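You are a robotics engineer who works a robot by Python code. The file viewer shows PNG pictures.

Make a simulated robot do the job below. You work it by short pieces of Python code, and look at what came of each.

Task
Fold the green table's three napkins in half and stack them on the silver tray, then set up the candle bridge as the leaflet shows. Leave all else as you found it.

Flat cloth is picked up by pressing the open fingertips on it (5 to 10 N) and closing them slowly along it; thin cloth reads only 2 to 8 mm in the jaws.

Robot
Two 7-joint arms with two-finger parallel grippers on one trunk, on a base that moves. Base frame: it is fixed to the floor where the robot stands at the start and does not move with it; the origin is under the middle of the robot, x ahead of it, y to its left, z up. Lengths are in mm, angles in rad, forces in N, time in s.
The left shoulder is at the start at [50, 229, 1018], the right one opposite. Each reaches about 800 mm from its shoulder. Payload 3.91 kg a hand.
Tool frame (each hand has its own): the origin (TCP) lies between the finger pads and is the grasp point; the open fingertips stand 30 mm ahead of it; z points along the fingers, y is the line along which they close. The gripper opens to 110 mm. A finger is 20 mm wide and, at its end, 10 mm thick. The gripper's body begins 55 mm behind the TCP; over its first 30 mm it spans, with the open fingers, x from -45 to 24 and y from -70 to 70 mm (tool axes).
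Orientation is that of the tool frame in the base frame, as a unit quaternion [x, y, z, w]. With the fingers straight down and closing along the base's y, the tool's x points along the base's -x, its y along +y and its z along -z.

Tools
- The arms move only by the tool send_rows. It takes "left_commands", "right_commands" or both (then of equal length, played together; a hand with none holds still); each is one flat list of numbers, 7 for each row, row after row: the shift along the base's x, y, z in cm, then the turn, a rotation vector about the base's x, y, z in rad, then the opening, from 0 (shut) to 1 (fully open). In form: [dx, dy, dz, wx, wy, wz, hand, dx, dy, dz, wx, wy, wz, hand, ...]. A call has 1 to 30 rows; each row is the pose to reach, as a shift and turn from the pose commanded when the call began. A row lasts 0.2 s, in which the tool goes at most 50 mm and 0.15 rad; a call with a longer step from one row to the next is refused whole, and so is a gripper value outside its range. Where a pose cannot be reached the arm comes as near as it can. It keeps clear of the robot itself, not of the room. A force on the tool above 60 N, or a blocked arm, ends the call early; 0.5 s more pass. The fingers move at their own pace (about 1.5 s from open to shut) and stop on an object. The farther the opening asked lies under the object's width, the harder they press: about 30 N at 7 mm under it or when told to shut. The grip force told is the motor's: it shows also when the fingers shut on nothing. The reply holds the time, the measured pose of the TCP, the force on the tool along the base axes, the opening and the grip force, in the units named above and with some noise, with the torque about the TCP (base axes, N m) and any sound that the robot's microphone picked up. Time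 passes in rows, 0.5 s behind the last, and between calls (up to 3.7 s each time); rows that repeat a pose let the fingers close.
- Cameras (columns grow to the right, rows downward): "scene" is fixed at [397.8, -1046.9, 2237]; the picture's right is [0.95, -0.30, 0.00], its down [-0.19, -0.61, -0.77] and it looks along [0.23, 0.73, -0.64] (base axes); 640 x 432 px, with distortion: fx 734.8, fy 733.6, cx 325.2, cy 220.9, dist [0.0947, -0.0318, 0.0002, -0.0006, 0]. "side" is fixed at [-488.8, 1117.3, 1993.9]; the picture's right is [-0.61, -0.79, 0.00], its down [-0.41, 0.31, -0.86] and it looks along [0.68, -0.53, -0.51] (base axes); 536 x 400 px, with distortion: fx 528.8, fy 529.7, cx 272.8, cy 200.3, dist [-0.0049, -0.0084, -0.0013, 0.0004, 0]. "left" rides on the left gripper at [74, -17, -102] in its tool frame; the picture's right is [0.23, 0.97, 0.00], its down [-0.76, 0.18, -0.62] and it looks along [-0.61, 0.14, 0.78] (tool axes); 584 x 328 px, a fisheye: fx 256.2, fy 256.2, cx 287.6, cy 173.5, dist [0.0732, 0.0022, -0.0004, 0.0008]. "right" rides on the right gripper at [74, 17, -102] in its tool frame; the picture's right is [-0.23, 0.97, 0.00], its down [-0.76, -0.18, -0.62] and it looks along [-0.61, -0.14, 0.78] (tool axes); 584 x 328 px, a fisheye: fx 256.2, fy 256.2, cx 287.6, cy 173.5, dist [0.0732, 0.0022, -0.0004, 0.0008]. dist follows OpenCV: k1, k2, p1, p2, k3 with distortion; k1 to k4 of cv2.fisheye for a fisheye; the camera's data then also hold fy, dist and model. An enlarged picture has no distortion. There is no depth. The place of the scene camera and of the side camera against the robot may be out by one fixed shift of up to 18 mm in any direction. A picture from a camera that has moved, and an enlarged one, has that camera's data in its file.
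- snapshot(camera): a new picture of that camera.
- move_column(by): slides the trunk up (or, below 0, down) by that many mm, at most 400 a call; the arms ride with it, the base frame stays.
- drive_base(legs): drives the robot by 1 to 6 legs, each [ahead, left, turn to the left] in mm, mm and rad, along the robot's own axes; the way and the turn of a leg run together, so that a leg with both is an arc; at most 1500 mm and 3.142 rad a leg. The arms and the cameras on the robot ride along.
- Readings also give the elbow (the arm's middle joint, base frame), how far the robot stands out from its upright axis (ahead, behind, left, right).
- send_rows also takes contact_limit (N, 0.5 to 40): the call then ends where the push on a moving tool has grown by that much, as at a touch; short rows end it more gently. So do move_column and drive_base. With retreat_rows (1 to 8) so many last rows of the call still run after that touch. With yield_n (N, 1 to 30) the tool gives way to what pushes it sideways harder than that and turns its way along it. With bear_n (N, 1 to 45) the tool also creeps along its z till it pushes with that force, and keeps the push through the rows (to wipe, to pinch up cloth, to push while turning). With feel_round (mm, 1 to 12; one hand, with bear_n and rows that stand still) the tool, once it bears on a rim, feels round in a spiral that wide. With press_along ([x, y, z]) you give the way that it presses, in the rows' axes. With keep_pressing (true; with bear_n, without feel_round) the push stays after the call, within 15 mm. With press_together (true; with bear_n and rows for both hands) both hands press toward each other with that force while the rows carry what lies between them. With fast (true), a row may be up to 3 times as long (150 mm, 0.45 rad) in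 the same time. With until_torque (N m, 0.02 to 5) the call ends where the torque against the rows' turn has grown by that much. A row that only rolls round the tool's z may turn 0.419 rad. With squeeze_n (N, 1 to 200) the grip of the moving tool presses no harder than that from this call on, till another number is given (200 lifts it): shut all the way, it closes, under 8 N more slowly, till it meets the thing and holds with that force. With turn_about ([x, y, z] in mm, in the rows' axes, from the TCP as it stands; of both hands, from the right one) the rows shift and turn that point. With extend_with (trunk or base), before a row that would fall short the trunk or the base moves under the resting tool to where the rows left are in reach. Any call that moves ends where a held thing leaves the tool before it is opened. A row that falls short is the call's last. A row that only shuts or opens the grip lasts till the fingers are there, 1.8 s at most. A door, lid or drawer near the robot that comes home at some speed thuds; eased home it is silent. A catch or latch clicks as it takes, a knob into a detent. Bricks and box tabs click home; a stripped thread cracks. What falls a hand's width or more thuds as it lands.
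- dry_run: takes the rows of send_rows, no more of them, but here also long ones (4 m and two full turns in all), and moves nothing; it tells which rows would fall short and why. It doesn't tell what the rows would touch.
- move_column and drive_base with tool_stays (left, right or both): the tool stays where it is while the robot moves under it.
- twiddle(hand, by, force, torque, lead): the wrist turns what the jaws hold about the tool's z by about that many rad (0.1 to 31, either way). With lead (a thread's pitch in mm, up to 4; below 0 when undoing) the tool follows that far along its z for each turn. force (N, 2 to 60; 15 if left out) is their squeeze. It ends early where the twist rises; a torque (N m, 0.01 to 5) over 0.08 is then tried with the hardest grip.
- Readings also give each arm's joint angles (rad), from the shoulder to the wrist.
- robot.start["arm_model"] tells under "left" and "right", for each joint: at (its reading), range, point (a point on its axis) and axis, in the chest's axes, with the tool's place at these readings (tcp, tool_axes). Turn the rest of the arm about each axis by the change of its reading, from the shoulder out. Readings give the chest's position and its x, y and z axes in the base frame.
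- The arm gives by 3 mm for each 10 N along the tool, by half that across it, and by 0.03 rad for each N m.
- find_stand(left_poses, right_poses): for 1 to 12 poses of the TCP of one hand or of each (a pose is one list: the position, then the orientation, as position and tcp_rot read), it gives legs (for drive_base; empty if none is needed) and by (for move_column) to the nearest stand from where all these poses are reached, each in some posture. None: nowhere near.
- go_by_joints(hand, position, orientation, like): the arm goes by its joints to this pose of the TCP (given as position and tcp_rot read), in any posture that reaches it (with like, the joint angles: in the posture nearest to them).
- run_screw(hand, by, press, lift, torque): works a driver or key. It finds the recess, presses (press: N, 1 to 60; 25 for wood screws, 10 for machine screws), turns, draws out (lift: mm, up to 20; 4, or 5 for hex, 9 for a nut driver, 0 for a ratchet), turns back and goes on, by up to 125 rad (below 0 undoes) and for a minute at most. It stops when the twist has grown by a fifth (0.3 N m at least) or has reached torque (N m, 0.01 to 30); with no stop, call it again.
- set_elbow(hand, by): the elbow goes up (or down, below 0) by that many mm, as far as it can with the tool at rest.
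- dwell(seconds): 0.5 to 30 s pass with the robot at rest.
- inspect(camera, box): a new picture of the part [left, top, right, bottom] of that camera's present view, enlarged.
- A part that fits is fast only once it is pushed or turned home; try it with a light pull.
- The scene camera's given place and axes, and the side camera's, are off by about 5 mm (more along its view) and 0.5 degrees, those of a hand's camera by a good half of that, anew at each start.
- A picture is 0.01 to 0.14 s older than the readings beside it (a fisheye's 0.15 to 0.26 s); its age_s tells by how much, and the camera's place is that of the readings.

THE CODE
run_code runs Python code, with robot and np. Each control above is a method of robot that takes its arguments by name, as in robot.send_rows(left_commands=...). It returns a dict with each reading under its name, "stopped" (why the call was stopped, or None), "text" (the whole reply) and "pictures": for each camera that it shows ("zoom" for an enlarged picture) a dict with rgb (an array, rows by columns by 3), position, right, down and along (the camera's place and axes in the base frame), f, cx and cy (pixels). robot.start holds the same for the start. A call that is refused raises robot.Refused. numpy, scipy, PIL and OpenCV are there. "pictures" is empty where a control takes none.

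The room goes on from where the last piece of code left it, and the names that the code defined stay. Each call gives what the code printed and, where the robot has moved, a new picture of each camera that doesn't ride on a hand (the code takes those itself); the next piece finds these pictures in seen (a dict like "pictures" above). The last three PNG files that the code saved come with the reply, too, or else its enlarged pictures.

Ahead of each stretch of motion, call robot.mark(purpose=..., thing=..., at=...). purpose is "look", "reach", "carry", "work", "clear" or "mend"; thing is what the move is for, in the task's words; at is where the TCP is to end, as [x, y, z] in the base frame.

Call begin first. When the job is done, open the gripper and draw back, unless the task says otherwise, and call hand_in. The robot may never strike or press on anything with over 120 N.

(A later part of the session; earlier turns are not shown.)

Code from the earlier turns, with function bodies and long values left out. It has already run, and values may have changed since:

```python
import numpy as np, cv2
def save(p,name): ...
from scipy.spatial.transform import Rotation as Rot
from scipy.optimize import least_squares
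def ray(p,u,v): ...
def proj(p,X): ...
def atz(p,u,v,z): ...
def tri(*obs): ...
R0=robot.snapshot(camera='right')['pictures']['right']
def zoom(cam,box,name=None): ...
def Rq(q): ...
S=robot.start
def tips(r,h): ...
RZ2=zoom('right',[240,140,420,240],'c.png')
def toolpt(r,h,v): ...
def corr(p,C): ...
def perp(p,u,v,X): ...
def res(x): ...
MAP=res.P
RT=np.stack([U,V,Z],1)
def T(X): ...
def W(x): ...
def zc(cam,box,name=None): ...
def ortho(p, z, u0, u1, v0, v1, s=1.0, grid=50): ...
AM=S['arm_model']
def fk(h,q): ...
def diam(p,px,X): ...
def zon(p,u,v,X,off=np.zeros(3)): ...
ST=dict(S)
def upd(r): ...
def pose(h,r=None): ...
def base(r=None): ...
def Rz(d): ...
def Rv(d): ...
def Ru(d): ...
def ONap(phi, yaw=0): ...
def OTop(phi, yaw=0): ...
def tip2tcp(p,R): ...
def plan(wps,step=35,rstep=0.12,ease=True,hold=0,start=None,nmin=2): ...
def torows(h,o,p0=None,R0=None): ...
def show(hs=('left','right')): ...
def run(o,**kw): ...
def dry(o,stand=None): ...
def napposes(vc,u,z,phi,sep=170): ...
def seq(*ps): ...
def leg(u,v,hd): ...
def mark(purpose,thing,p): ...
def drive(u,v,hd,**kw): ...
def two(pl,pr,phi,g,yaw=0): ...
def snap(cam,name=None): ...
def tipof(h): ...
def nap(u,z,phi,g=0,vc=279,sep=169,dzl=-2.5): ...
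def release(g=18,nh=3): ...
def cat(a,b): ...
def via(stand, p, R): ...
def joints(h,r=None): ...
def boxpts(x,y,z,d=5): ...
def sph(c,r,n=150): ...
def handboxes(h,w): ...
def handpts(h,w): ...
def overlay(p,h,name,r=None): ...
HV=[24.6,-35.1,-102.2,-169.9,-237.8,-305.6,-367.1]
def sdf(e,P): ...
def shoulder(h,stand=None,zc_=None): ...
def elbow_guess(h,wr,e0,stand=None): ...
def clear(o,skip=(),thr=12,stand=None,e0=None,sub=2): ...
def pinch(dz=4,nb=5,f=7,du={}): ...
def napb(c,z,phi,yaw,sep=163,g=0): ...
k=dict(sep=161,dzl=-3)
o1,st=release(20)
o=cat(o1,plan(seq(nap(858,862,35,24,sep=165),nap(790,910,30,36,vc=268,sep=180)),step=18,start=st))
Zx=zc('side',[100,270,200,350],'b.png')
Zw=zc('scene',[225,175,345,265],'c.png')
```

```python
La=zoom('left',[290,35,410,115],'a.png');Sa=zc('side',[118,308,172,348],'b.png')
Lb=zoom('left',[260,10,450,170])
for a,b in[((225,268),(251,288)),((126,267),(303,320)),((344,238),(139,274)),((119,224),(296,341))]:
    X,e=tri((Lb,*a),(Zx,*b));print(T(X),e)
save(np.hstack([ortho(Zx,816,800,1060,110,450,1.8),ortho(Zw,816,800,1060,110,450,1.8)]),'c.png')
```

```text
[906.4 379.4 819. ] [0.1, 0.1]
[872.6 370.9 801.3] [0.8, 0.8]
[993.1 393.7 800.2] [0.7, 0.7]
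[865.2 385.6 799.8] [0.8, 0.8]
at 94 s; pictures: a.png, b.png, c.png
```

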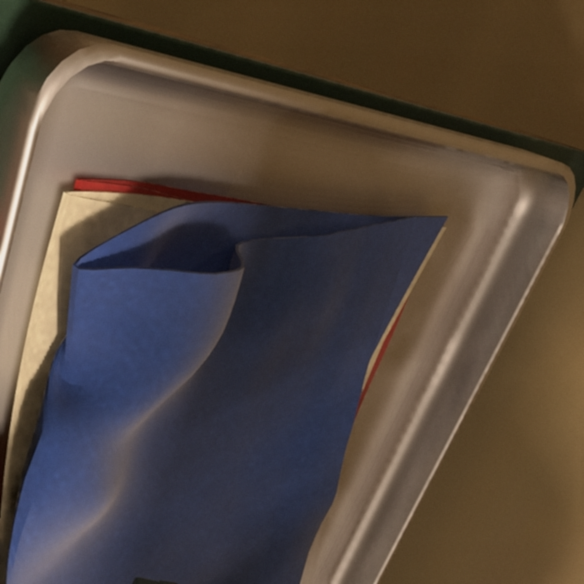

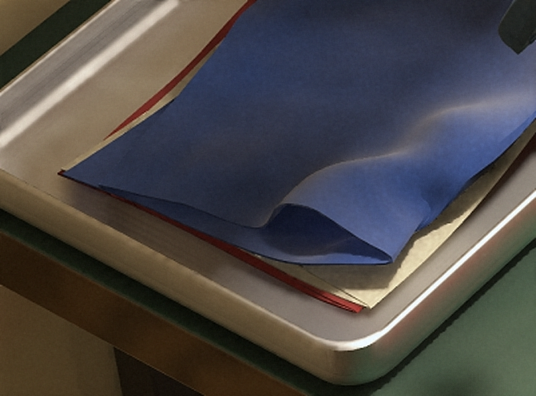

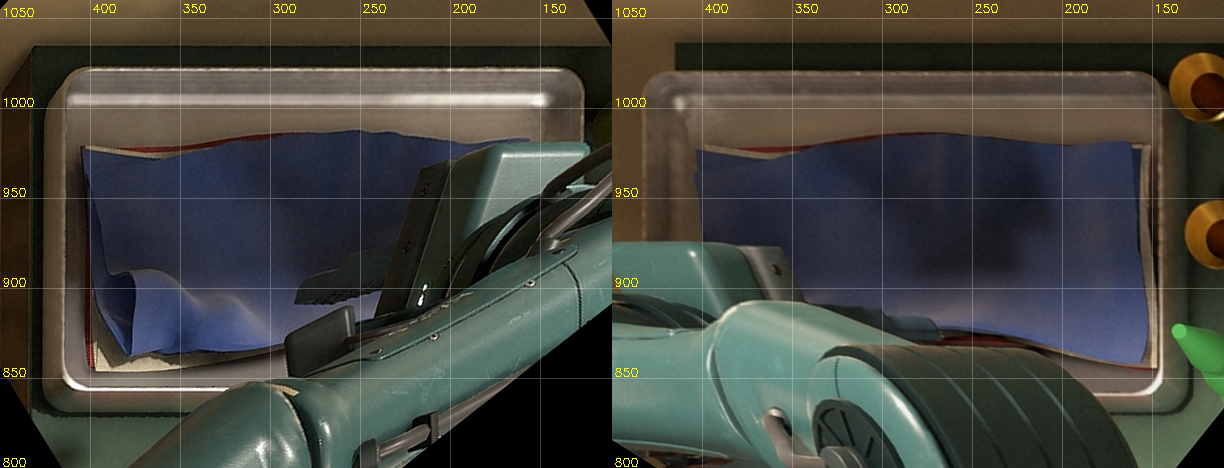

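```python
Ch=zc('scene',[20,230,240,432]);im=np.ascontiguousarray(Ch['rgb']).copy();b=base()
for x,col in((100,(255,255,0)),(150,(0,255,255)),(200,(255,0,255))):
    for y in(-100,0):
        uv=proj(Ch,W([[b[0]+x,b[1]+y,z] for z in range(600,1101,50)]))
        for q,z in zip(uv,range(600,1101,50)): cv2.circle(im,tuple(np.round(q).astype(int).tolist()),4 if z==800 else 2,col,-1)
save(im,'a.png')
def gp(p,phi,yaw=0,d=8,g=50,roll=0):
    "pose with the point p held d mm behind the fingertips"
    R=Ru(roll)@OTop(phi,yaw);return (np.array(p,float)-(30-d)*R[:,2],R,g)
CUP={n:T(MAP['cup'+n]) for n in 'ABCDE'}
SB=(322,55,0)
L=[gp([790,150,930],30,-45),gp(CUP['A'],33),gp([998,HV[1],885],33),gp(CUP['D'],33),gp([998,HV[5],870],33),gp([998,HV[6],860],33),gp([905,-186,822],-8),gp([998,HV[1],900],82),gp([998,HV[3],980],82)]
print(dry({'right':L},SB)['text'])
L=[gp([790,150,930],30,-45),gp(CUP['D'],33),gp([900,-358,822],-8,roll=15),gp([998,HV[5],900],82,-15)]
print(dry({'right':L},SB)['text'])
```

```text
right hand would fall short: row 1, 2, 9 (row 1: the arm would meet the other arm; short by 19.0 mm and 0.541 rad; another posture of the arm reaches the last pose; with extend_with the robot looks for a place from which the rows are in reach)
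right hand would fall short: row 1, 4 (row 1: the arm would meet the other arm; short by 19.0 mm and 0.541 rad; another posture of the arm reaches the last pose; with extend_with the robot looks for a place from which the rows are in reach)
at 94 s; pictures: scene, side, a.png
```

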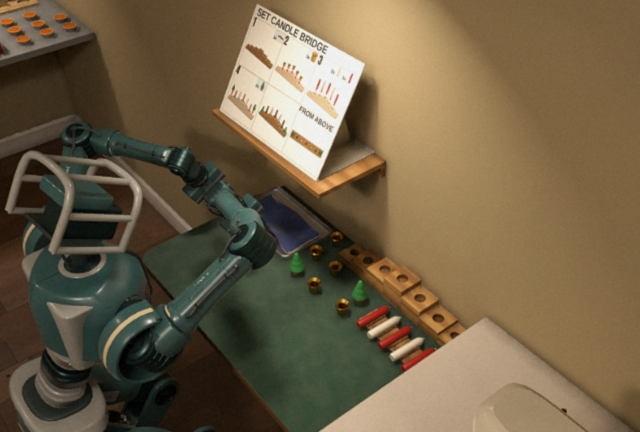

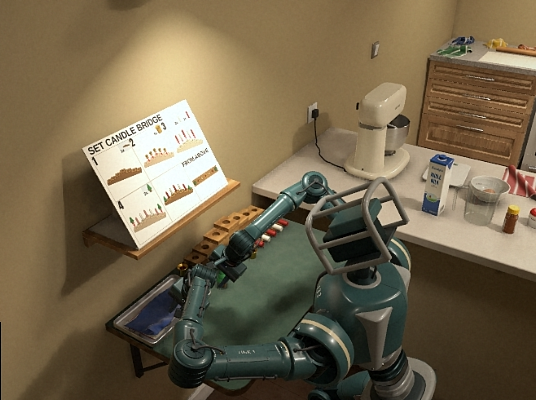

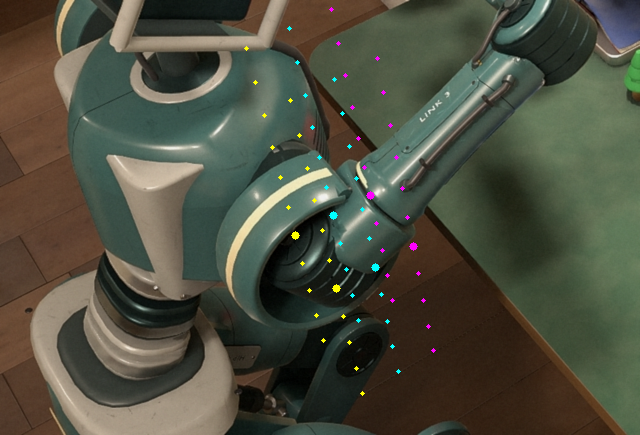

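```python
def ik(h,p,R,stand,zc_,q0,ez=None):
    Rb=Rz(stand[2]);pl=Rb.T@(p-[stand[0],stand[1],zc_]);Rl=Rb.T@R;rg=np.array(AM[h]['range'])
    def f(q):
        a,B,P=fk(h,q);e=list((a-pl)/1.0)+list(Rot.from_matrix(B@Rl.T).as_rotvec()*300)
        e+=list(0.02*(q-q0))
        if ez is not None: e.append(0.05*(P[3][2]+zc_-ez))
        return e
    s=least_squares(f,np.clip(q0,rg[:,0]+.01,rg[:,1]-.01),bounds=(rg[:,0],rg[:,1]))
    a,B,P=fk(h,s.x);return s.x,np.linalg.norm(s.fun[:6]),Rb@P[3]+[stand[0],stand[1],zc_]
q0=np.array([2.14,0.14,-1.94,1.68,-1.56,1.2,1.5])
def rep(n,g,ez,q=q0,zc_=1017,stand=None):
    qq,e,el=ik('right',g[0],g[1],stand or SB,zc_,q,ez);print(n,ez,np.round(qq,2).tolist(),'err',round(e,1),'elbow',el)
for n,g in[('cupA',gp(CUP['A'],33)),('cupA y20',gp(CUP['A'],33,20)),('h1',gp([998,HV[1],870],33)),('h5',gp([998,HV[5],870],33)),('cand0',gp([905,-186,822],-8)),('cand4',gp([900,-358,822],-8,roll=15))]:
    rep(n,g,1100)
for hv,z in((HV[1],900),(HV[3],970),(HV[5],900)):
  for yaw in(0,25):
    for ez in(1000,1100): rep('ins %d yaw %d'%(hv,yaw),gp([998,hv,z],80,yaw),ez,np.array([1.8,.4,-1.9,1.5,-2.5,.6,2.5]))
```

```text
cupA 1100 [1.9, -0.24, -2.4, 0.81, -1.17, 0.86, 1.0] err 0.0 elbow [ 658.4  -86.6 1100. ]
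cupA y20 1100 [1.89, -0.1, -2.28, 0.91, -1.17, 0.74, 0.61] err 0.0 elbow [ 668.  -129.3 1100. ]
h1 1100 [1.88, 0.26, -2.01, 1.18, -1.64, 1.0, 1.0] err 0.0 elbow [ 664.9 -235.9 1100. ]
h5 1100 [1.98, 0.75, -2.21, 1.19, -1.38, 0.83, 0.4] err 0.0 elbow [ 594.5 -374.3 1100. ]
cand0 1100 [1.9, 0.37, -2.32, 0.93, -0.88, 1.43, 0.35] err 0.0 elbow [ 654.7 -272.6 1100. ]
cand4 1100 [1.76, 0.52, -2.57, 0.4, -0.46, 1.63, -0.31] err 0.4 elbow [ 644.9 -318.  1053.3]
ins -35 yaw 0 1000 [2.0, 0.2, -2.44, 1.63, -2.86, 1.06, 2.31] err 0.9 elbow [ 657.2 -223.4 1129.9]
ins -35 yaw 0 1100 [2.0, 0.19, -2.45, 1.63, -2.86, 1.06, 2.33] err 0.2 elbow [ 656.8 -221.6 1131.7]
ins -35 yaw 25 1000 [1.01, 0.6, -1.03, 1.63, -2.86, 0.57, 0.83] err 1.3 elbow [ 602.2 -335.3  884.7]
ins -35 yaw 25 1100 [1.03, 0.61, -1.05, 1.63, -2.86, 0.56, 0.86] err 2.3 elbow [ 603.4 -337.5  889.4]
ins -169 yaw 0 1000 [1.76, 0.84, -1.81, 1.76, -2.86, 0.89, 1.55] err 12.6 elbow [ 591.  -391.5 1053.1]
ins -169 yaw 0 1100 [1.88, 0.81, -1.98, 1.76, -2.86, 0.87, 1.67] err 12.5 elbow [ 591.5 -385.  1078.7]
ins -169 yaw 25 1000 [1.47, 0.99, -1.46, 1.64, -2.43, 0.29, 0.82] err 0.0 elbow [ 557.3 -422.8 1000. ]
ins -169 yaw 25 1100 [1.76, 0.98, -1.87, 1.64, -2.86, 0.21, 1.42] err 0.3 elbow [ 558.9 -420.3 1047.4]
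ins -305 yaw 0 1000 [0.71, 0.9, -0.59, 1.64, -2.86, 0.59, 0.79] err 1.5 elbow [ 514.5 -410.9  875.3]
ins -305 yaw 0 1100 [0.73, 0.92, -0.62, 1.64, -2.86, 0.59, 0.82] err 2.6 elbow [ 514.6 -413.9  880.6]
ins -305 yaw 25 1000 [1.51, 1.13, -1.74, 1.38, -2.86, -0.19, 1.27] err 0.0 elbow [ 520.5 -446.6 1004.1]
ins -305 yaw 25 1100 [2.02, 0.96, -2.57, 1.38, -1.8, -0.43, 0.55] err 0.0 elbow [ 547.1 -422.2 1082.1]
at 94 s; pictures: none, as the robot has not moved
```

```python
SB=(312,-35,15)
qf=np.array([1.9,0.4,-2.0,1.4,1.5,-1.0,-2.0])
for n,g in[('cupA y20',gp(CUP['A'],33,20)),('cupB',gp(CUP['B'],33,10)),('cupE',gp(CUP['E'],33)),('h1',gp([998,HV[1],870],33)),('h5',gp([998,HV[5],870],33)),('h6',gp([998,HV[6],860],33,-20)),('cand0',gp([905,-186,822],-8)),('cand4',gp([900,-358,822],-8,roll=-15))]:
    for ez in(1060,1130): rep(n,g,ez,qf)
for hv,z in((HV[1],900),(HV[3],970),(HV[5],900)):
    for ez in(1020,1100): rep('ins %d'%hv,gp([998,hv,z],82,0),ez,np.array([1.8,.4,-1.9,1.5,.2,-.6,-1]))
print(gp([900,-358,822],-8,roll=-15)[1][:,2].round(2).tolist())
def jpath(h,qa,qb,stand,zc_,n=24,g=50):
    out=[];el=[];Rb=Rz(stand[2])
    for t in np.linspace(0,1,n):
        a,B,P=fk(h,qa+(qb-qa)*t);out.append((Rb@a+[stand[0],stand[1],zc_],Rb@B,g));el.append(Rb@P[3]+[stand[0],stand[1],zc_])
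    return out,el
qa=np.array(ST['right_joint angles'])
for tg in([740,-110,930],[680,-110,940]):
    g=gp(tg,33);qb,e,el=ik('right',g[0],g[1],SB,1016,qf,1110);print(qb.round(2).tolist(),e,el)
    o,els=jpath('right',qa,qb,SB,1016);print(np.array([x[0]+30*x[1][:,2] for x in o[::3]]));clear({'right':o},thr=60,stand=SB,e0=els[0])
```

```text
cupA y20 1060 [1.73, 0.14, -1.9, 0.98, 1.44, -0.99, -2.28] err 0.0 elbow [ 722.3 -188.  1060. ]
cupA y20 1130 [1.99, -0.07, -2.57, 0.98, 2.17, -0.66, -2.39] err 0.0 elbow [ 690.  -138.6 1128.5]
cupB 1060 [1.73, 0.23, -1.8, 1.39, 1.19, -1.24, -1.79] err 0.0 elbow [ 726.  -215.9 1060. ]
cupB 1130 [1.98, 0.12, -2.18, 1.39, 1.49, -0.97, -1.72] err 0.0 elbow [ 703.9 -189.2 1130. ]
cupE 1060 [1.8, 0.88, -1.83, 2.13, 1.07, -1.4, -1.56] err 0.0 elbow [ 679.1 -408.5 1060. ]
cupE 1130 [2.13, 0.77, -2.22, 2.13, 1.17, -1.17, -1.45] err 0.0 elbow [ 670.2 -387.9 1130. ]
h1 1060 [1.73, 0.47, -1.74, 1.31, 1.21, -1.27, -1.97] err 0.0 elbow [ 723.7 -290.  1060. ]
h1 1130 [2.0, 0.37, -2.21, 1.31, 1.54, -0.99, -1.91] err 0.0 elbow [ 708.1 -265.7 1130. ]
h5 1060 [1.91, 1.12, -1.93, 1.53, 1.34, -1.07, -2.4] err 0.0 elbow [ 629.8 -467.9 1060. ]
h5 1130 [2.31, 0.96, -2.56, 1.53, 1.59, -0.81, -2.36] err 0.0 elbow [ 628.4 -443.6 1130. ]
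h6 1060 [1.92, 1.14, -1.99, 1.48, 1.23, -1.16, -2.1] err 0.0 elbow [ 626.3 -471.1 1060. ]
h6 1130 [2.28, 0.99, -2.57, 1.48, 1.46, -0.93, -2.04] err 0.0 elbow [ 627.6 -448.9 1121.7]
cand0 1060 [1.78, 0.74, -1.87, 1.25, 1.86, -1.57, -2.41] err 0.0 elbow [ 699.4 -371.2 1060. ]
cand0 1130 [2.07, 0.59, -2.46, 1.25, 2.27, -1.31, -2.55] err 0.0 elbow [ 693.5 -336.6 1130. ]
cand4 1060 [1.84, 0.98, -1.98, 1.28, 1.61, -1.69, -2.6] err 0.0 elbow [ 660.9 -434.1 1060. ]
cand4 1130 [2.15, 0.82, -2.57, 1.28, 1.95, -1.44, -2.66] err 0.0 elbow [ 663.5 -403.9 1122.8]
ins -35 1020 [1.6, 0.55, -1.89, 1.7, 0.08, -1.37, -1.28] err 0.0 elbow [ 722.1 -314.  1020. ]
ins -35 1100 [1.91, 0.39, -2.32, 1.7, 0.28, -1.32, -0.96] err 0.0 elbow [ 717.5 -272.3 1100. ]
ins -169 1020 [1.6, 1.01, -1.66, 1.95, 0.11, -1.19, -1.55] err 0.0 elbow [ 659.4 -440.8 1020. ]
ins -169 1100 [2.05, 0.91, -2.24, 1.95, 0.18, -1.15, -1.24] err 0.0 elbow [ 659.5 -422.3 1100. ]
ins -305 1020 [1.7, 1.33, -2.0, 1.92, -0.16, -0.84, -1.29] err 0.0 elbow [ 584.  -506.9 1020. ]
ins -305 1100 [2.15, 1.22, -2.57, 1.92, -0.19, -0.87, -1.06] err 0.1 elbow [ 597.5 -492.9 1067.1]
[-0.14, -0.26, -0.96]
[2.03, 0.86, -1.65, 2.39, 1.4, -1.65, -1.39] 3.1160801303230425e-06 [ 665.8 -407.7 1110. ]
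[[ 794.6  121.2  910.3]
 [ 698.1  168.5  909.1]
 [ 636.5  207.2  971.1]
 [ 638.7  222.3 1052.6]
 [ 694.7  204.3 1103. ]
 [ 764.4  151.6 1094.2]
 [ 802.5   69.  1034.3]
 [ 784.6  -34.7  959.7]]
 clearance right {('forearm', 'shelf'): (99.2, 0), ('upper', 'shelf'): (156.2, 0), ('forearm', 'leaflet'): (123.1, 0), ('upper', 'table'): (176.9, 0), ('upper', 'counter'): (133.0, 23), ('finger', 'tree1'): (54.1, 0), ('cam', 'shelf'): (47.3, 17)}
[1.97, 0.78, -1.45, 2.51, 1.54, -1.81, -1.2] 4.305935968004233 [ 679.1 -386.  1109.8]
[[ 794.6  121.2  910.3]
 [ 678.5  177.7  913. ]
 [ 601.4  217.8  986.1]
 [ 595.4  231.  1075.3]
 [ 646.2  214.  1123.6]
 [ 708.6  165.9 1105.6]
 [ 738.6   85.9 1038. ]
 [ 719.6  -23.8  964.7]]
 clearance right {('forearm', 'shelf'): (99.2, 0), ('upper', 'shelf'): (156.2, 0), ('forearm', 'leaflet'): (123.1, 0), ('upper', 'table'): (176.9, 0), ('upper', 'counter'): (131.1, 23), ('finger', 'tree1'): (54.1, 0), ('upper', 'cbody'): (180.0, 23)}
at 94 s; pictures: none, as the robot has not moved
```

```python
b=base();pk=np.array([b[0]+335,b[1]+400,1010.])
pR,RR=pose('right')
o=plan({'left':[(pose('left')[0]+[-70,40,35],ONap(18),50),(pk,ONap(0,10),70)],'right':[(pR,RR,45),(pR,RR,54)]},step=35)
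print(len(o['left']),dry(o)['text']);clear(o,thr=20)
mark('clear','blue napkin',pk)
r=run(o)
mark('reach','candle cup',[800,-114,935])
r=drive(308,-30,14);show()
qa=np.array(ST['right_joint angles']);SB=tuple(base())
g=gp([795,-114,925],33,g=54);qb,e,el=ik('right',g[0],g[1],SB,ST['chest position'][2],qf,1110);print(qb.round(2).tolist(),e,el)
o,els=jpath('right',qa,qb,SB,1016);print(np.array([x[0]+30*x[1][:,2] for x in o[::3]]));clear({'right':o},thr=50,stand=SB,e0=els[0])
```

```text
10 every row is in reach
 clearance left {}
 clearance right {}
  > left joints allow a turn about the tool's z of: [2.094, -3.84]
  > right joints allow a turn about the tool's z of: [3.142, -2.967]
leg [4.233041577185467, -180.30541150786627, 0.24462925044203235]
  > stands out: [540.0, 300.0, 590.0, 310.0]
left tcp [ 539.1  435.1 1009.7] tip [538.9 435.  979.7] z [-0.006, -0.006, -1.0] w 69.7 gf 0.0 F [0.4 0.  0.1] elb [ 280.9  508.5 1065. ] q [2.393, 1.401, -1.852, 1.934, 1.911, -2.016, -0.812]
right tcp [781.2 113.4 935.9] tip [795.8 117.  909.9] z [0.485, 0.119, -0.866] w 52.3 gf 0.0 F [-0.4 -0.2 -0.3] elb [ 677.1 -200.1 1177.1] q [2.138, 0.136, -1.941, 1.672, -1.562, 1.206, -0.038]
t 98.3 base [310.4 -29.6  14.3] chest z 1017.1 stopped None
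[2.05, 0.89, -1.78, 2.23, 1.33, -1.52, -1.56] 2.566590397140316e-06 [ 655.1 -413.5 1110. ]
[[ 795.1  120.4  908.9]
 [ 713.8  163.9  906.3]
 [ 665.9  203.   962.5]
 [ 677.5  219.  1039.7]
 [ 739.8  198.7 1091.6]
 [ 815.4  140.4 1088.8]
 [ 859.1   53.6 1033.9]
 [ 842.9  -46.7  958.3]]
 clearance right {('forearm', 'shelf'): (89.4, 9.5), ('forearm', 'leaflet'): (114.1, 9.5), ('upper', 'counter'): (138.5, 23), ('cam', 'shelf'): (7.1, 17.5), ('cam', 'leaflet'): (37.8, 16), ('finger', 'shelf'): (48.0, 15.5)}
at 98 s; pictures: scene, side
```

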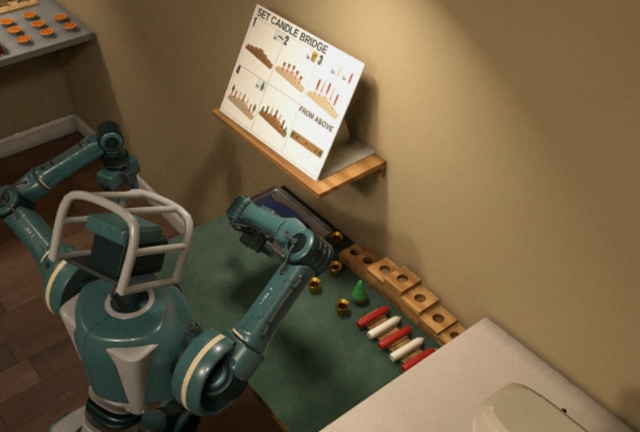

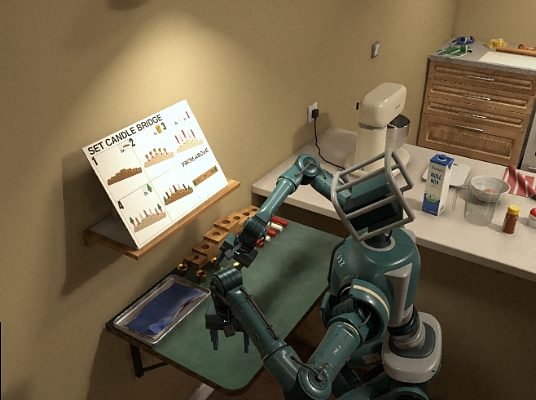

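```python
def dev(o):
    a,b_=o[0][0],o[-1][0];d=b_-a;P=np.array([x[0] for x in o]);t=np.clip((P-a)@d/(d@d),0,1)
    return round(float(np.linalg.norm(P-a-t[:,None]*d,axis=1).max())),round(float(min(a[2],b_[2])-P[:,2].min()))
for tg,ph,yaw in(([740,-114,890],33,0),([720,-114,880],20,0),([740,-160,890],33,0),([740,-114,890],33,20),([730,-60,880],33,10),([760,-114,880],45,0)):
    g=gp(tg,ph,yaw,g=54);qb,e,el=ik('right',g[0],g[1],SB,ST['chest position'][2],qf,1100);print(tg,ph,yaw,qb.round(2).tolist(),round(e,1),el)
    o,els=jpath('right',qa,qb,SB,1017);print('  dev',dev(o));clear({'right':o},thr=70,stand=SB,e0=els[0],skip=('cbody','table','counter','milk','mixer'))
```

```text
[740, -114, 890] 33 0 [1.99, 0.88, -1.79, 2.43, 1.27, -1.57, -1.35] 0.0 [ 660.7 -410.6 1100. ]
  dev (176, 0)
 clearance right {('forearm', 'shelf'): (100.4, 1), ('upper', 'shelf'): (157.5, 0), ('forearm', 'leaflet'): (124.1, 0), ('upper', 'leaflet'): (201.4, 0), ('finger', 'tree1'): (52.8, 0), ('cam', 'shelf'): (52.6, 16)}
[720, -114, 880] 20 0 [2.0, 0.89, -1.77, 2.35, 1.51, -1.52, -1.45] 0.0 [ 658.6 -413.6 1100. ]
  dev (173, 0)
 clearance right {('forearm', 'shelf'): (98.8, 3.5), ('upper', 'shelf'): (157.5, 0), ('forearm', 'leaflet'): (122.8, 2.5), ('upper', 'leaflet'): (201.4, 0), ('finger', 'tree1'): (52.8, 0), ('cam', 'shelf'): (34.1, 16), ('cam', 'leaflet'): (59.5, 15)}
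[740, -160, 890] 33 0 [2.14, 1.07, -1.94, 2.5, 1.26, -1.49, -1.46] 0.0 [ 618.8 -458.8 1100. ]
  dev (151, 0)
 clearance right {('forearm', 'shelf'): (96.2, 4.5), ('upper', 'shelf'): (157.5, 0), ('forearm', 'leaflet'): (120.5, 3.5), ('upper', 'leaflet'): (201.4, 0), ('finger', 'tree1'): (52.8, 0), ('cam', 'shelf'): (43.9, 15.5)}
[740, -114, 890] 33 20 [2.11, 1.04, -1.92, 2.47, 1.27, -1.3, -1.76] 0.0 [ 625.6 -452.3 1100. ]
  dev (152, 0)
 clearance right {('forearm', 'shelf'): (96.2, 4.5), ('upper', 'shelf'): (157.5, 0), ('forearm', 'leaflet'): (120.6, 3.5), ('upper', 'leaflet'): (201.4, 0), ('finger', 'tree1'): (52.8, 0), ('forearm', 'tree1'): (209.7, 4), ('cam', 'shelf'): (51.0, 17)}
[730, -60, 880] 33 10 [1.93, 0.73, -1.76, 2.4, 1.22, -1.51, -1.38] 0.0 [ 684.7 -369.6 1100. ]
  dev (190, 0)
 clearance right {('forearm', 'shelf'): (100.5, 0), ('upper', 'shelf'): (157.5, 0), ('forearm', 'leaflet'): (124.1, 0), ('upper', 'leaflet'): (201.4, 0), ('finger', 'tree1'): (52.8, 0), ('forearm', 'tree1'): (208.8, 5)}
[760, -114, 880] 45 0 [1.99, 0.84, -1.94, 2.49, 0.95, -1.58, -1.21] 0.0 [ 667.5 -400.6 1100. ]
  dev (160, 0)
 clearance right {('forearm', 'shelf'): (100.5, 0), ('upper', 'shelf'): (157.5, 0), ('forearm', 'leaflet'): (124.1, 0), ('upper', 'leaflet'): (201.4, 0), ('finger', 'tree1'): (52.8, 0), ('forearm', 'tree1'): (200.7, 7), ('finger', 'cupD'): (68.2, 22), ('finger', 'cupE'): (57.6, 22)}
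at 98 s; pictures: none, as the robot has not moved
```

```python
g=gp([745,-108,882],41,5,g=54);qb,e,el=ik('right',g[0],g[1],SB,ST['chest position'][2],qf,1100);print(qb.round(2).tolist(),round(e,1),el)
o,els=jpath('right',qa,qb,SB,1017);print('  dev',dev(o));clear({'right':o},thr=80,stand=SB,e0=els[0],skip=('cbody','table','counter','milk','mixer'))
mark('reach','candle cup',g[0])
r=upd(robot.go_by_joints(hand='right',position=[float(x) for x in W(g[0])],orientation=[float(x) for x in Rot.from_matrix(RT@g[1]).as_quat()],like=[float(x) for x in qb]))
print(r['text']);show(['right'])
PR=snap('right','a.png')
```

```text
[2.0, 0.88, -1.89, 2.51, 1.04, -1.52, -1.31] 0.1 [ 661.3 -409.8 1100. ]
  dev (166, 0)
 clearance right {('forearm', 'shelf'): (100.5, 0), ('upper', 'shelf'): (157.5, 0), ('forearm', 'leaflet'): (124.1, 0), ('upper', 'leaflet'): (201.4, 0), ('finger', 'tree1'): (52.8, 0), ('forearm', 'tree1'): (205.1, 5), ('forearm', 'cupD'): (225.8, 11.5), ('forearm', 'cupE'): (237.1, 17), ('cam', 'shelf'): (75.2, 16), ('finger', 'cupD'): (78.0, 20.5), ('finger', 'cupE'): (69.2, 22)}
t: 102.4
left_position: [350.4, 597.3, 1009.7]
left_tcp_rot: [0.388, 0.921, -0.004, 0.0]
left_wrist_force: [0.3, 0.5, 0.1]
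left_moment: [-0.07, 0.03, 0.01]
left_gripper_width: 69.7
left_gripper_force: 0.0
left_joint angles: [2.405, 1.401, -1.866, 1.934, 1.913, -2.012, -0.813]
left_elbow: [83.1, 574.9, 1066.0]
right_position: [722.4, 155.0, 898.6]
right_tcp_rot: [0.913, 0.208, 0.342, -0.077]
right_wrist_force: [0.3, 0.0, -0.1]
right_moment: [-0.01, 0.01, 0.0]
right_gripper_width: 52.3
right_gripper_force: 0.0
right_joint angles: [1.963, 0.871, -1.854, 2.508, 1.037, -1.545, -1.319]
right_elbow: [766.0, -150.0, 1094.0]
trunk travel left (down, up): [-237.0, 266.0]
robot x, y, heading: [300.9, 81.8, 0.61]
stands out: [420.0, 300.0, 590.0, 520.0]
chest position: [301.8, 79.9, 1017.1]
chest axes: [[0.8217, 0.5699, 0.0], [-0.5699, 0.8217, 0.0], [0.0, 0.0, 1.0]]
right tcp [ 730.6 -110.4  898.6] tip [ 750.2 -108.7  876. ] z [0.654, 0.055, -0.754] w 52.3 gf 0.0 F [ 0.3 -0.1 -0.1] elb [ 663.5 -411.1 1094. ] q [1.963, 0.871, -1.854, 2.508, 1.037, -1.545, -1.319]
t 102.4 base [310.4 -29.8  14.3] chest z 1017.1 stopped None
at 102 s; pictures: scene, side, a.png
```

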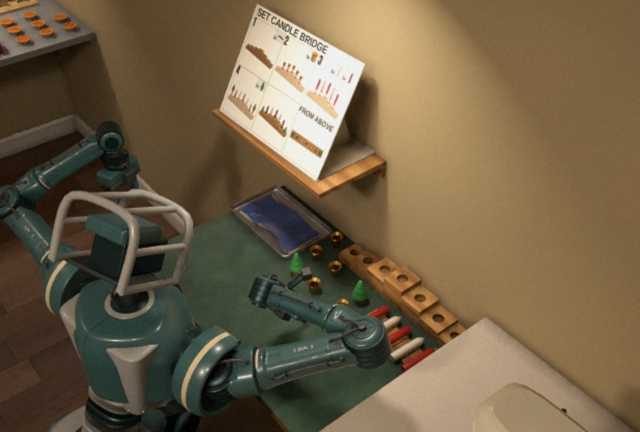

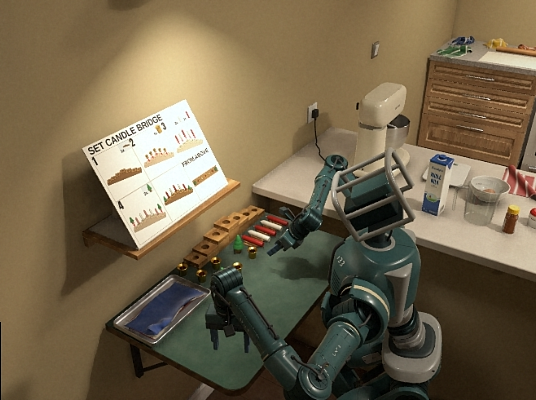

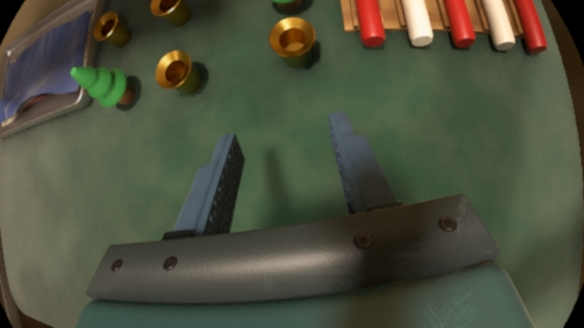

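```python
from scipy.ndimage import map_coordinates,gaussian_filter
HC=np.zeros(6)  # correction of the right camera in tool axes
def hfix(p,r=None):
    r=r or ST;Rt=Rq(r['right_tcp_rot']);q=dict(p)
    R=Rot.from_rotvec(Rt@HC[3:]).as_matrix();q['position']=np.array(p['position'])+Rt@HC[:3]
    for k in('right','down','along'): q[k]=R@np.array(p[k])
    return q
def hsnap(name=None): return hfix(snap('right',name))
def hzoom(P,X,half,name=None):
    "enlarge round table-frame point X, half size in mm"
    c=proj(P,W(X))[0];d=np.linalg.norm(W(X)-P['position']);hp=max(half/d*270,20)
    box=[max(0,c[0]-hp),max(0,c[1]-hp),min(584,c[0]+hp),min(328,c[1]+hp)]
    return hfix(zoom('right',np.round(box),name))
def fitcirc(p,X,r,free='xy',search=3.0,arc=(0,360),n=120,R=np.eye(3),it=3,pol=0):
    "fit a circle (normal R[:,2]) to colour edges; returns centre (table frame), radius, rms, inliers"
    im=gaussian_filter(p['rgb'].astype(float),(1.0,1.0,0));X=np.array(X,float);a=np.radians(np.linspace(*arc,n,endpoint=False))
    E=np.stack([np.cos(a),np.sin(a),0*a],1)@R.T
    for k in range(it):
        ds=np.linspace(-search,search,61)
        pts=X+E[:,None,:]*(r+ds)[None,:,None];uv=proj(p,W(pts.reshape(-1,3))).reshape(len(a),-1,2)
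        val=np.stack([map_coordinates(im[...,c],[uv[...,1],uv[...,0]],order=1,mode='nearest') for c in range(3)],-1)
        gr=np.gradient(np.log(val+12),axis=1)
        g=np.linalg.norm(gr,axis=2) if pol==0 else pol*gr[...,0]
        j=g.argmax(1);q=uv[np.arange(len(a)),j];wt=g.max(1);wt=np.clip(wt/np.median(wt),0,1)
        rays=np.array([T(ray(p,*x)[1]) for x in q]);o_=T(p['position'])
        def f(x):
            c=X+R@[x[0],x[1],x[2] if 'z' in free else 0];rr=r+(x[2] if 'r' in free else 0)
            t=((c-o_)@R[:,2])/(rays@R[:,2]);return np.append((np.linalg.norm(o_+rays*t[:,None]-c,axis=1)-rr)*wt,1e-3*x[2])
        s=least_squares(f,np.zeros(3),loss='cauchy',f_scale=0.25);x=s.x
        X=X+R@[x[0],x[1],x[2] if 'z' in free else 0];r=r+(x[2] if 'r' in free else 0);search=max(search*0.5,1.0)
    e=np.abs(s.fun[:-1]/np.maximum(wt,1e-3))
    return X,r,round(float(np.median(e)),2),round(float((e<0.4).mean()),2)
def draw(p,circs,size=None):
    im=np.ascontiguousarray(p['rgb']).copy();a=np.linspace(0,2*np.pi,48,endpoint=False)
    for c in circs:
        X,r=c[:2];R=c[2] if len(c)>2 else np.eye(3)
        for q in list(proj(p,W(np.array(X)+r*np.stack([np.cos(a),np.sin(a),0*a],1)@R.T)))+[proj(p,W(X))[0]]: cv2.circle(im,tuple(np.round(q).astype(int).tolist()),1,(0,255,255),-1)
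    return im if size is None else cv2.resize(im,(size,size),interpolation=cv2.INTER_AREA)
PR=hsnap();ims=[]
for n in 'ED':
    z=hzoom(PR,CUP[n],35);X,r,e,f=fitcirc(z,CUP[n],18.9,'xyz',search=7,pol=-1,it=5);print(n,X,X-CUP[n],r,e,f);ims.append(draw(z,[(X,r)]))
save(np.hstack(ims),'a.png')
FA=zoom('right',[200,115,270,185],'b.png');FB=zoom('right',[305,95,375,165],'c.png');w=ST['right_gripper_width']
print(proj(FA,[toolpt(ST,'right',[x,-w/2,30]) for x in(10,-10)]),proj(FB,[toolpt(ST,'right',[x,w/2,30]) for x in(10,-10)]))
```

```text
E [ 837.4 -113.6  837.2] [-2.7  0.9 -2.8] 18.9 0.09 0.93
D [829.4  -5.5 837.6] [-3.1  0.8 -2.3] 18.9 0.09 0.88
[[349.6 110.2]
 [435.2 331.6]] [[200.5 126.4]
 [232.7 367.2]]
at 102 s; pictures: a.png, b.png, c.png
```

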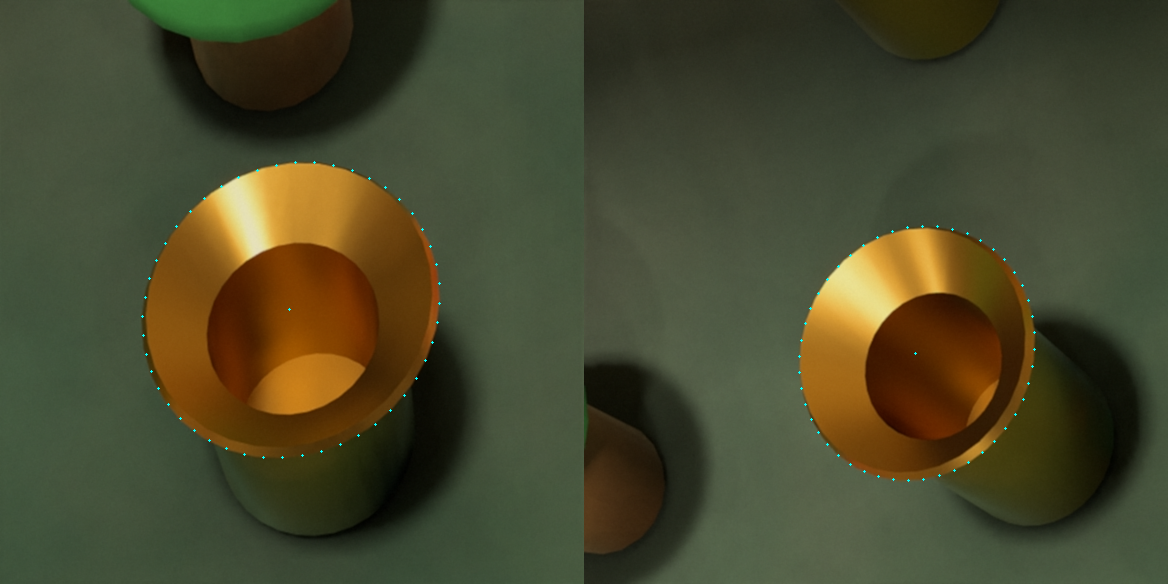

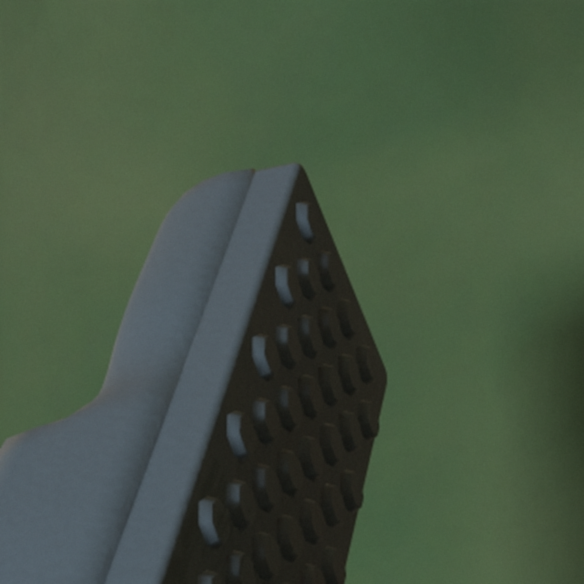

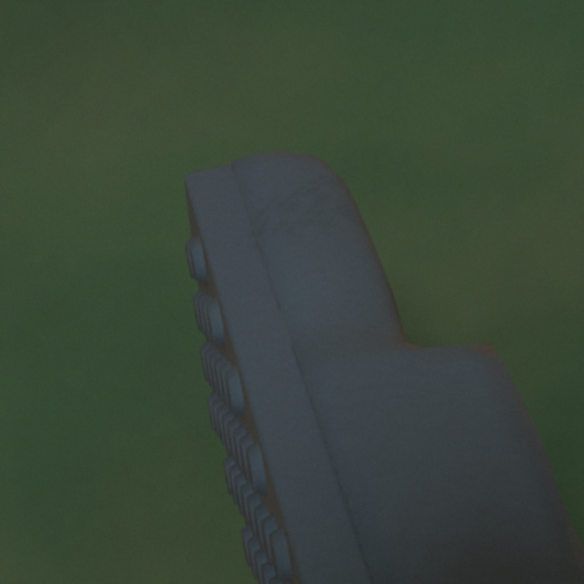

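```python
SN=dict(ST)
FD=[(FA,SN,299,162,10,-1),(FA,SN,388,378,-10,-1),(FB,SN,184,175,10,1),(RZ2,S,436,17,10,1),(RZ2,S,435,119,-10,1),(R0,S,190,143,10,-1),(R0,S,203,166,-10,-1)]
def fr(x):
    global HC
    HC=x[:6];out=list(x[:3]/3)+list(x[3:6]/0.004)+[(x[6]-1)/0.3,x[7]/0.4,x[8]/0.3]
    for p,r,u,v,xx,s in FD:
        X=toolpt(r,'right',[xx*(1+x[8]/10),s*(r['right_gripper_width']/2+x[6]),30+x[7]]);out+=list(perp(hfix(p,r),u,v,X)/(0.6 if p is R0 else 0.25))
    return np.array(out)
s=least_squares(fr,np.r_[np.zeros(6),1,0,0],x_scale=[1,1,1,.003,.003,.003,1,1,1]);fr(s.x);HC=s.x[:6].copy()
print(s.x[:3].round(2).tolist(),np.degrees(s.x[3:6]).round(2).tolist(),s.x[6:].round(2).tolist(),s.cost)
PR=hsnap()
for n in 'ED':
    z=hzoom(PR,CUP[n],35);X,r,e,f=fitcirc(z,CUP[n],18.9,'xyz',search=7,pol=-1,it=5);print(n,X,X-CUP[n],r,e,f)
    if n=='E':
        XE=X;zE=z
X,r,e,f=fitcirc(zE,XE-[0,0,5],11,'xyz',search=2.5,pol=1,it=4);print('bore',X-XE,e,f)
X2,r,e,f=fitcirc(zE,XE-[0,0,5],11,'xyr',search=2.5,pol=1,it=4);print('bore',X2-XE,r,e,f)
o_=T(zE['position'])
def zat(p,u,v,c):
    o_,d=ray(p,u,v);o_=T(o_);d=T(d);return o_,d
for nm,uv,rr,sg in(('floor far edge',(320,353),11,1),('foot near edge',(312,536),14.1,-1)):
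    o_,d=zat(zE,*uv,XE);ts=np.linspace(150,300,3001);Pp=o_+ts[:,None]*d;rad=np.linalg.norm(Pp[:,:2]-XE[:2],axis=1)
    i=np.where(np.diff(np.sign(rad-rr))!=0)[0];print(nm,Pp[i,2]-XE[2])
```

```text
[-0.41, 2.49, 4.88] [-0.1, -0.01, 0.28] [0.84, -0.09, -0.28] 47.55959278203132
E [ 840.3 -116.   833.4] [ 0.3 -1.6 -6.6] 18.9 0.09 0.93
D [833.   -8.  833.9] [ 0.5 -1.6 -6. ] 18.9 0.07 0.89
bore [-2.3 -0.2 -0.4] 0.05 0.66
bore [ 0.6  0.1 -5. ] 11.263534999767923 0.06 0.66
floor far edge [  6.9 -29.8]
foot near edge [-37.4]
at 102 s; pictures: 208_zoom.png, 209_zoom.png
```

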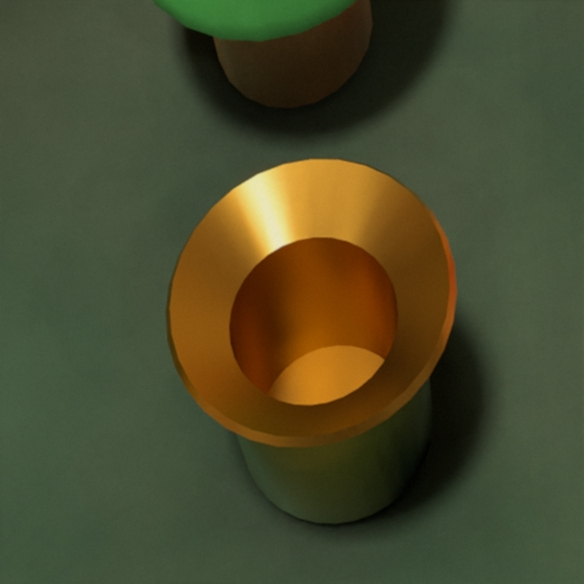

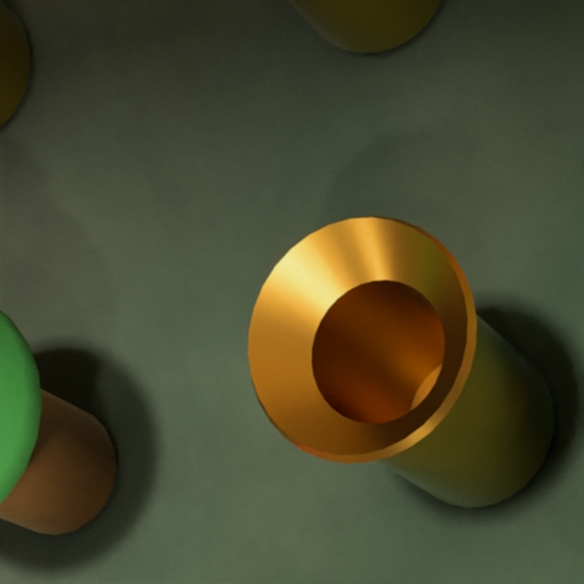

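```python
print(fr(s.x)[9:].reshape(-1,3).round(1));HC=s.x[:6].copy()
# same features in the tool frame, raw camera
for p,r,u,v,xx,sg in FD:
    o_,d=ray(p,u,v);Rt=Rq(r['right_tcp_rot']);o_=Rt.T@(o_-np.array(r['right_position']));d=Rt.T@d
    print(r['right_gripper_width'],xx,sg,'cam',o_,'at z=30',(o_+d*(30-o_[2])/d[2]).round(2).tolist())
print(RZ2['f'],FA['f'],FB['f'])
```

```text
[[ 1.9  1.1  0.6]
 [ 2.   0.8  0.3]
 [ 4.1  0.4  1.1]
 [ 4.1 -1.3  1.7]
 [ 0.4  0.1  0.3]
 [ 3.1 -0.   1.5]
 [ 4.3 -0.4  2.9]]
52.3 10 -1 cam [  72.7   16.4 -102.6] at z=30 [6.79, -31.26, 30.0]
52.3 -10 -1 cam [  72.7   16.4 -102.6] at z=30 [-13.43, -31.25, 30.0]
52.3 10 1 cam [  72.7   16.4 -102.6] at z=30 [6.6, 24.55, 30.0]
110.0 10 1 cam [  74.6   17.5 -102.2] at z=30 [9.13, 55.05, 30.0]
110.0 -10 1 cam [  74.6   17.5 -102.2] at z=30 [-12.15, 54.87, 30.0]
110.0 10 -1 cam [  74.6   17.5 -102.2] at z=30 [9.58, -60.69, 30.0]
110.0 -10 -1 cam [  74.6   17.5 -102.2] at z=30 [-9.17, -59.9, 30.0]
771.4 2023.8 1994.7
at 102 s; pictures: none, as the robot has not moved
```

```python
for i in range(5):
    r=robot.snapshot(camera='right');p=r['pictures']['right'];print(p['position'].tolist(),p['along'].tolist(),p['right'].tolist(),r.get('right_position'),r.get('right_tcp_rot'))
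print(r['text'],list(r.keys()))
def camtool(p,r):
    Rt=Rq(r['right_tcp_rot']);return Rt.T@(np.array(p['position'])-r['right_position']),Rt.T@np.stack([p['right'],p['down'],p['along']],1)
for p_,r_ in((R0,S),(p,ST)):
    a,B=camtool(p_,r_);print(a.round(2).tolist(),B.T.round(4).tolist())
print(FA['position'].tolist(),FB['position'].tolist(),RZ2['position'].tolist(),R0['position'].tolist())
```

```text
[718.1, 135.0, 1023.7] [-0.0107, 0.1492, -0.9887] [0.2681, -0.9522, -0.1466] None None
[718.1, 135.0, 1023.7] [-0.0107, 0.1492, -0.9887] [0.2681, -0.9522, -0.1466] None None
[718.1, 135.0, 1023.7] [-0.0107, 0.1492, -0.9887] [0.2681, -0.9522, -0.1466] None None
[718.1, 135.0, 1023.7] [-0.0107, 0.1492, -0.9887] [0.2681, -0.9522, -0.1466] None None
[718.1, 135.0, 1023.7] [-0.0107, 0.1492, -0.9887] [0.2681, -0.9522, -0.1466] None None
taken ['stopped', 'text', 'taken', 'pictures']
[74.55, 17.46, -102.25] [[-0.2269, 0.9739, 0.0014], [-0.7618, -0.1766, -0.6232], [-0.6067, -0.1424, 0.782]]
[72.69, 16.38, -102.55] [[-0.2257, 0.9742, 0.0], [-0.7614, -0.1764, -0.6239], [-0.6077, -0.1408, 0.7815]]
[718.1, 135.0, 1023.7] [718.1, 135.0, 1023.7] [328.7, -76.5, 1101.3] [328.7, -76.5, 1101.3]
at 102 s; pictures: none, as the robot has not moved
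```

```python
Bn=Rot.from_matrix(np.array([[-0.2263,0.974,0.0],[-0.7616,-0.1767,-0.6235],[-0.6073,-0.1413,0.7818]]).T).as_matrix();Cn=np.array([74.,17,-102])
def pic_state(p,w):
    B=Rot.from_matrix(np.stack([p['right'],p['down'],p['along']],1)).as_matrix();R=B@Bn.T
    return {'right_position':list(np.array(p['position'])-R@Cn),'right_tcp_rot':list(Rot.from_matrix(R).as_quat()),'right_gripper_width':w}
SN=pic_state(p,52.3);S0=pic_state(R0,110.)
FD=[(FA,SN,299,162,10,-1),(FA,SN,388,378,-10,-1),(FB,SN,184,175,10,1),(RZ2,S0,436,17,10,1),(RZ2,S0,435,119,-10,1),(R0,S0,190,143,10,-1),(R0,S0,203,166,-10,-1)]
s=least_squares(fr,np.r_[np.zeros(6),1,0,0],x_scale=[1,1,1,.003,.003,.003,1,1,1]);print(fr(s.x)[9:].reshape(-1,3).round(1));HC=s.x[:6].copy()
print(s.x[:3].round(2).tolist(),np.degrees(s.x[3:6]).round(2).tolist(),s.x[6:].round(2).tolist(),s.cost)
def hsnap(name=None):
    p=snap('right',name);st=pic_state(p,ST['right_gripper_width'])
    dp=T(np.array(st['right_position'])-ST['right_position'])
    if np.linalg.norm(dp)>1.5: print('  pose moved since reading',dp)
    ST.update(st);return hfix(p)
PR=hsnap();show(['right'])
for n in 'ED':
    z=hzoom(PR,CUP[n],35);X,r,e,f=fitcirc(z,CUP[n],18.9,'xyz',search=7,pol=-1,it=5);print(n,X,X-CUP[n],r,e,f)
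    if n=='E': XE=X
save(draw(z,[(X,r)],300),'a.png')
```

```text
[[ 0.6  0.6  0.3]
 [-0.5  0.2  0.1]
 [ 0.5  0.3  0.1]
 [ 1.1 -0.2  0.5]
 [-1.2  0.4 -0.7]
 [ 0.4  1.  -0.4]
 [ 2.3  0.4  1.2]]
[-0.19, 2.15, 3.32] [0.1, 0.01, -0.27] [0.94, -0.06, -0.02] 8.294995415855524
  pose moved since reading [-1.5  0.4 -0.5]
right tcp [ 729.1 -109.9  898.1] tip [ 748.7 -108.3  875.5] z [0.654, 0.055, -0.754] w 52.3 gf 0.0 F [ 0.3 -0.1 -0.1] elb [ 663.5 -411.1 1094. ] q [1.963, 0.871, -1.854, 2.508, 1.037, -1.545, -1.319]
t 102.4 base [310.4 -29.8  14.3] chest z 1017.1 stopped None
E [ 839.5 -115.3  834.7] [-0.6 -0.9 -5.2] 18.9 0.08 0.93
D [831.2  -7.2 834.6] [-1.3 -0.8 -5.3] 18.9 0.08 0.88
at 102 s; pictures: a.png
```

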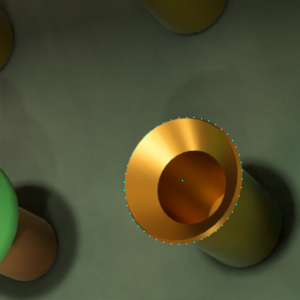

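```python
def R1(*wps,**kw): return plan({'right':list(wps)},**kw)
def go(o,purpose,thing,skip=(),thr=6,**kw):
    d=dry(o)['text']
    clear(o,skip=skip,thr=thr)
    if d!='every row is in reach':
        print(d);raise RuntimeError('dry')
    mark(purpose,thing,o['right'][-1][0]);r=run(o,**kw);show(['right']);return r
def intool(X):
    p,R=pose('right');return R.T@(np.array(X)-p)
PH=33;HOV=np.array([-12,0,20.])
o=R1(gp(XE+HOV,PH,0,g=52),step=22)
r=go(o,'reach','candle cup')
PR=hsnap('a.png');z=hzoom(PR,XE,40);X,r_,e,f=fitcirc(z,XE,18.9,'xyz',search=5,pol=-1,it=5);print(X,X-XE,e,f,intool(X));save(draw(z,[(X,r_)]),'b.png');XE2=X
```

```text
clearance right {}
  > right joints allow a turn about the tool's z of: [5.061, -1.571]
right tcp [ 817.6 -115.1  873. ] tip [ 833.9 -115.1  847.8] z [0.544, 0.002, -0.839] w 52.3 gf 0.0 F [ 0.3 -0.4  0.1] elb [ 669.5 -409.1 1077. ] q [1.878, 0.867, -1.868, 2.15, 1.122, -1.395, -1.555]
t 103.9 base [310.4 -29.8  14.3] chest z 1017.2 stopped None
  pose moved since reading [-1.6  0.5 -0. ]
[ 842.2 -110.7  836. ] [2.7 4.6 1.3] 0.11 0.93 [ 1.9 -3.9 45.3]
at 104 s; pictures: scene, side, a.png, b.png
```

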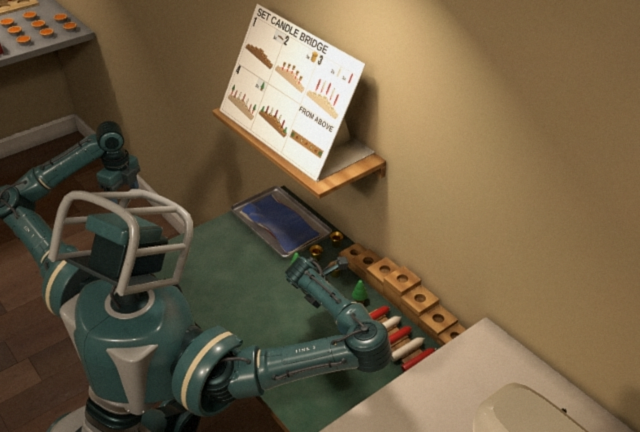

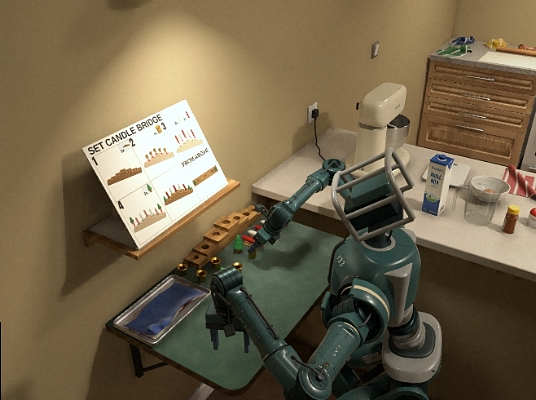

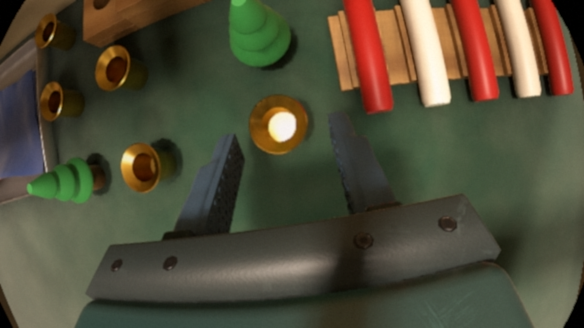

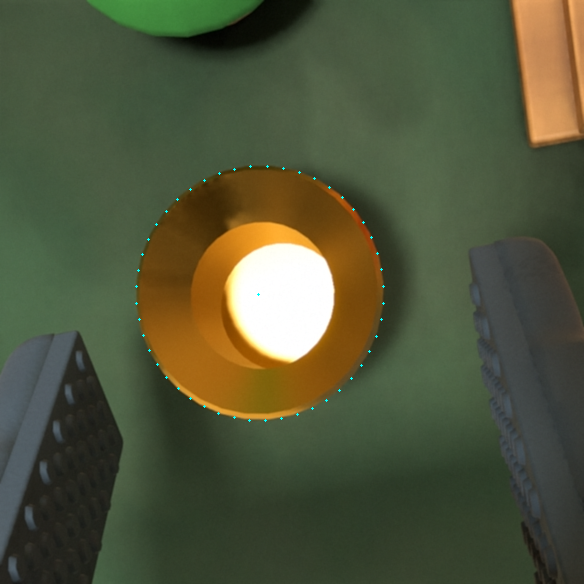

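```python
def grasp(g,thing,skip,sq=20,step=10,via=None):
    o=R1(*([via] if via else []),g,step=step)
    o['right']+=[(g[0],g[1],0)]*2
    return go(o,'reach',thing,skip=skip,squeeze_n=sq)
g=gp(XE2,PH,0,d=7.5,g=52)
r=grasp(g,'candle cup',('cupE',))
PR=hsnap('a.png');z=hzoom(PR,XE2,40);X,r_,e,f=fitcirc(z,XE2,18.9,'xyz',search=3,pol=-1,it=5);print(X,X-XE2,e,f,intool(X));save(draw(z,[(X,r_)]),'b.png');HELD=intool(X)
```

```text
clearance right {}
  > right joints allow a turn about the tool's z of: [5.236, -1.571]
right tcp [ 830.9 -110.8  855.3] tip [ 847.2 -110.8  830.2] z [0.546, 0.002, -0.838] w 36.0 gf 17.9 F [-0.  -0.3  0.2] elb [ 675.2 -402.6 1067.9] q [1.833, 0.845, -1.885, 2.098, 1.075, -1.354, -1.557]
t 106.3 base [310.4 -29.8  14.3] chest z 1017.2 stopped None
  pose moved since reading [-1.6  0.7  0.1]
[ 840.6 -110.5  836.5] [-1.6  0.2  0.5] 0.2 0.78 [-0.8  0.3 22. ]
at 106 s; pictures: scene, side, a.png, b.png
```

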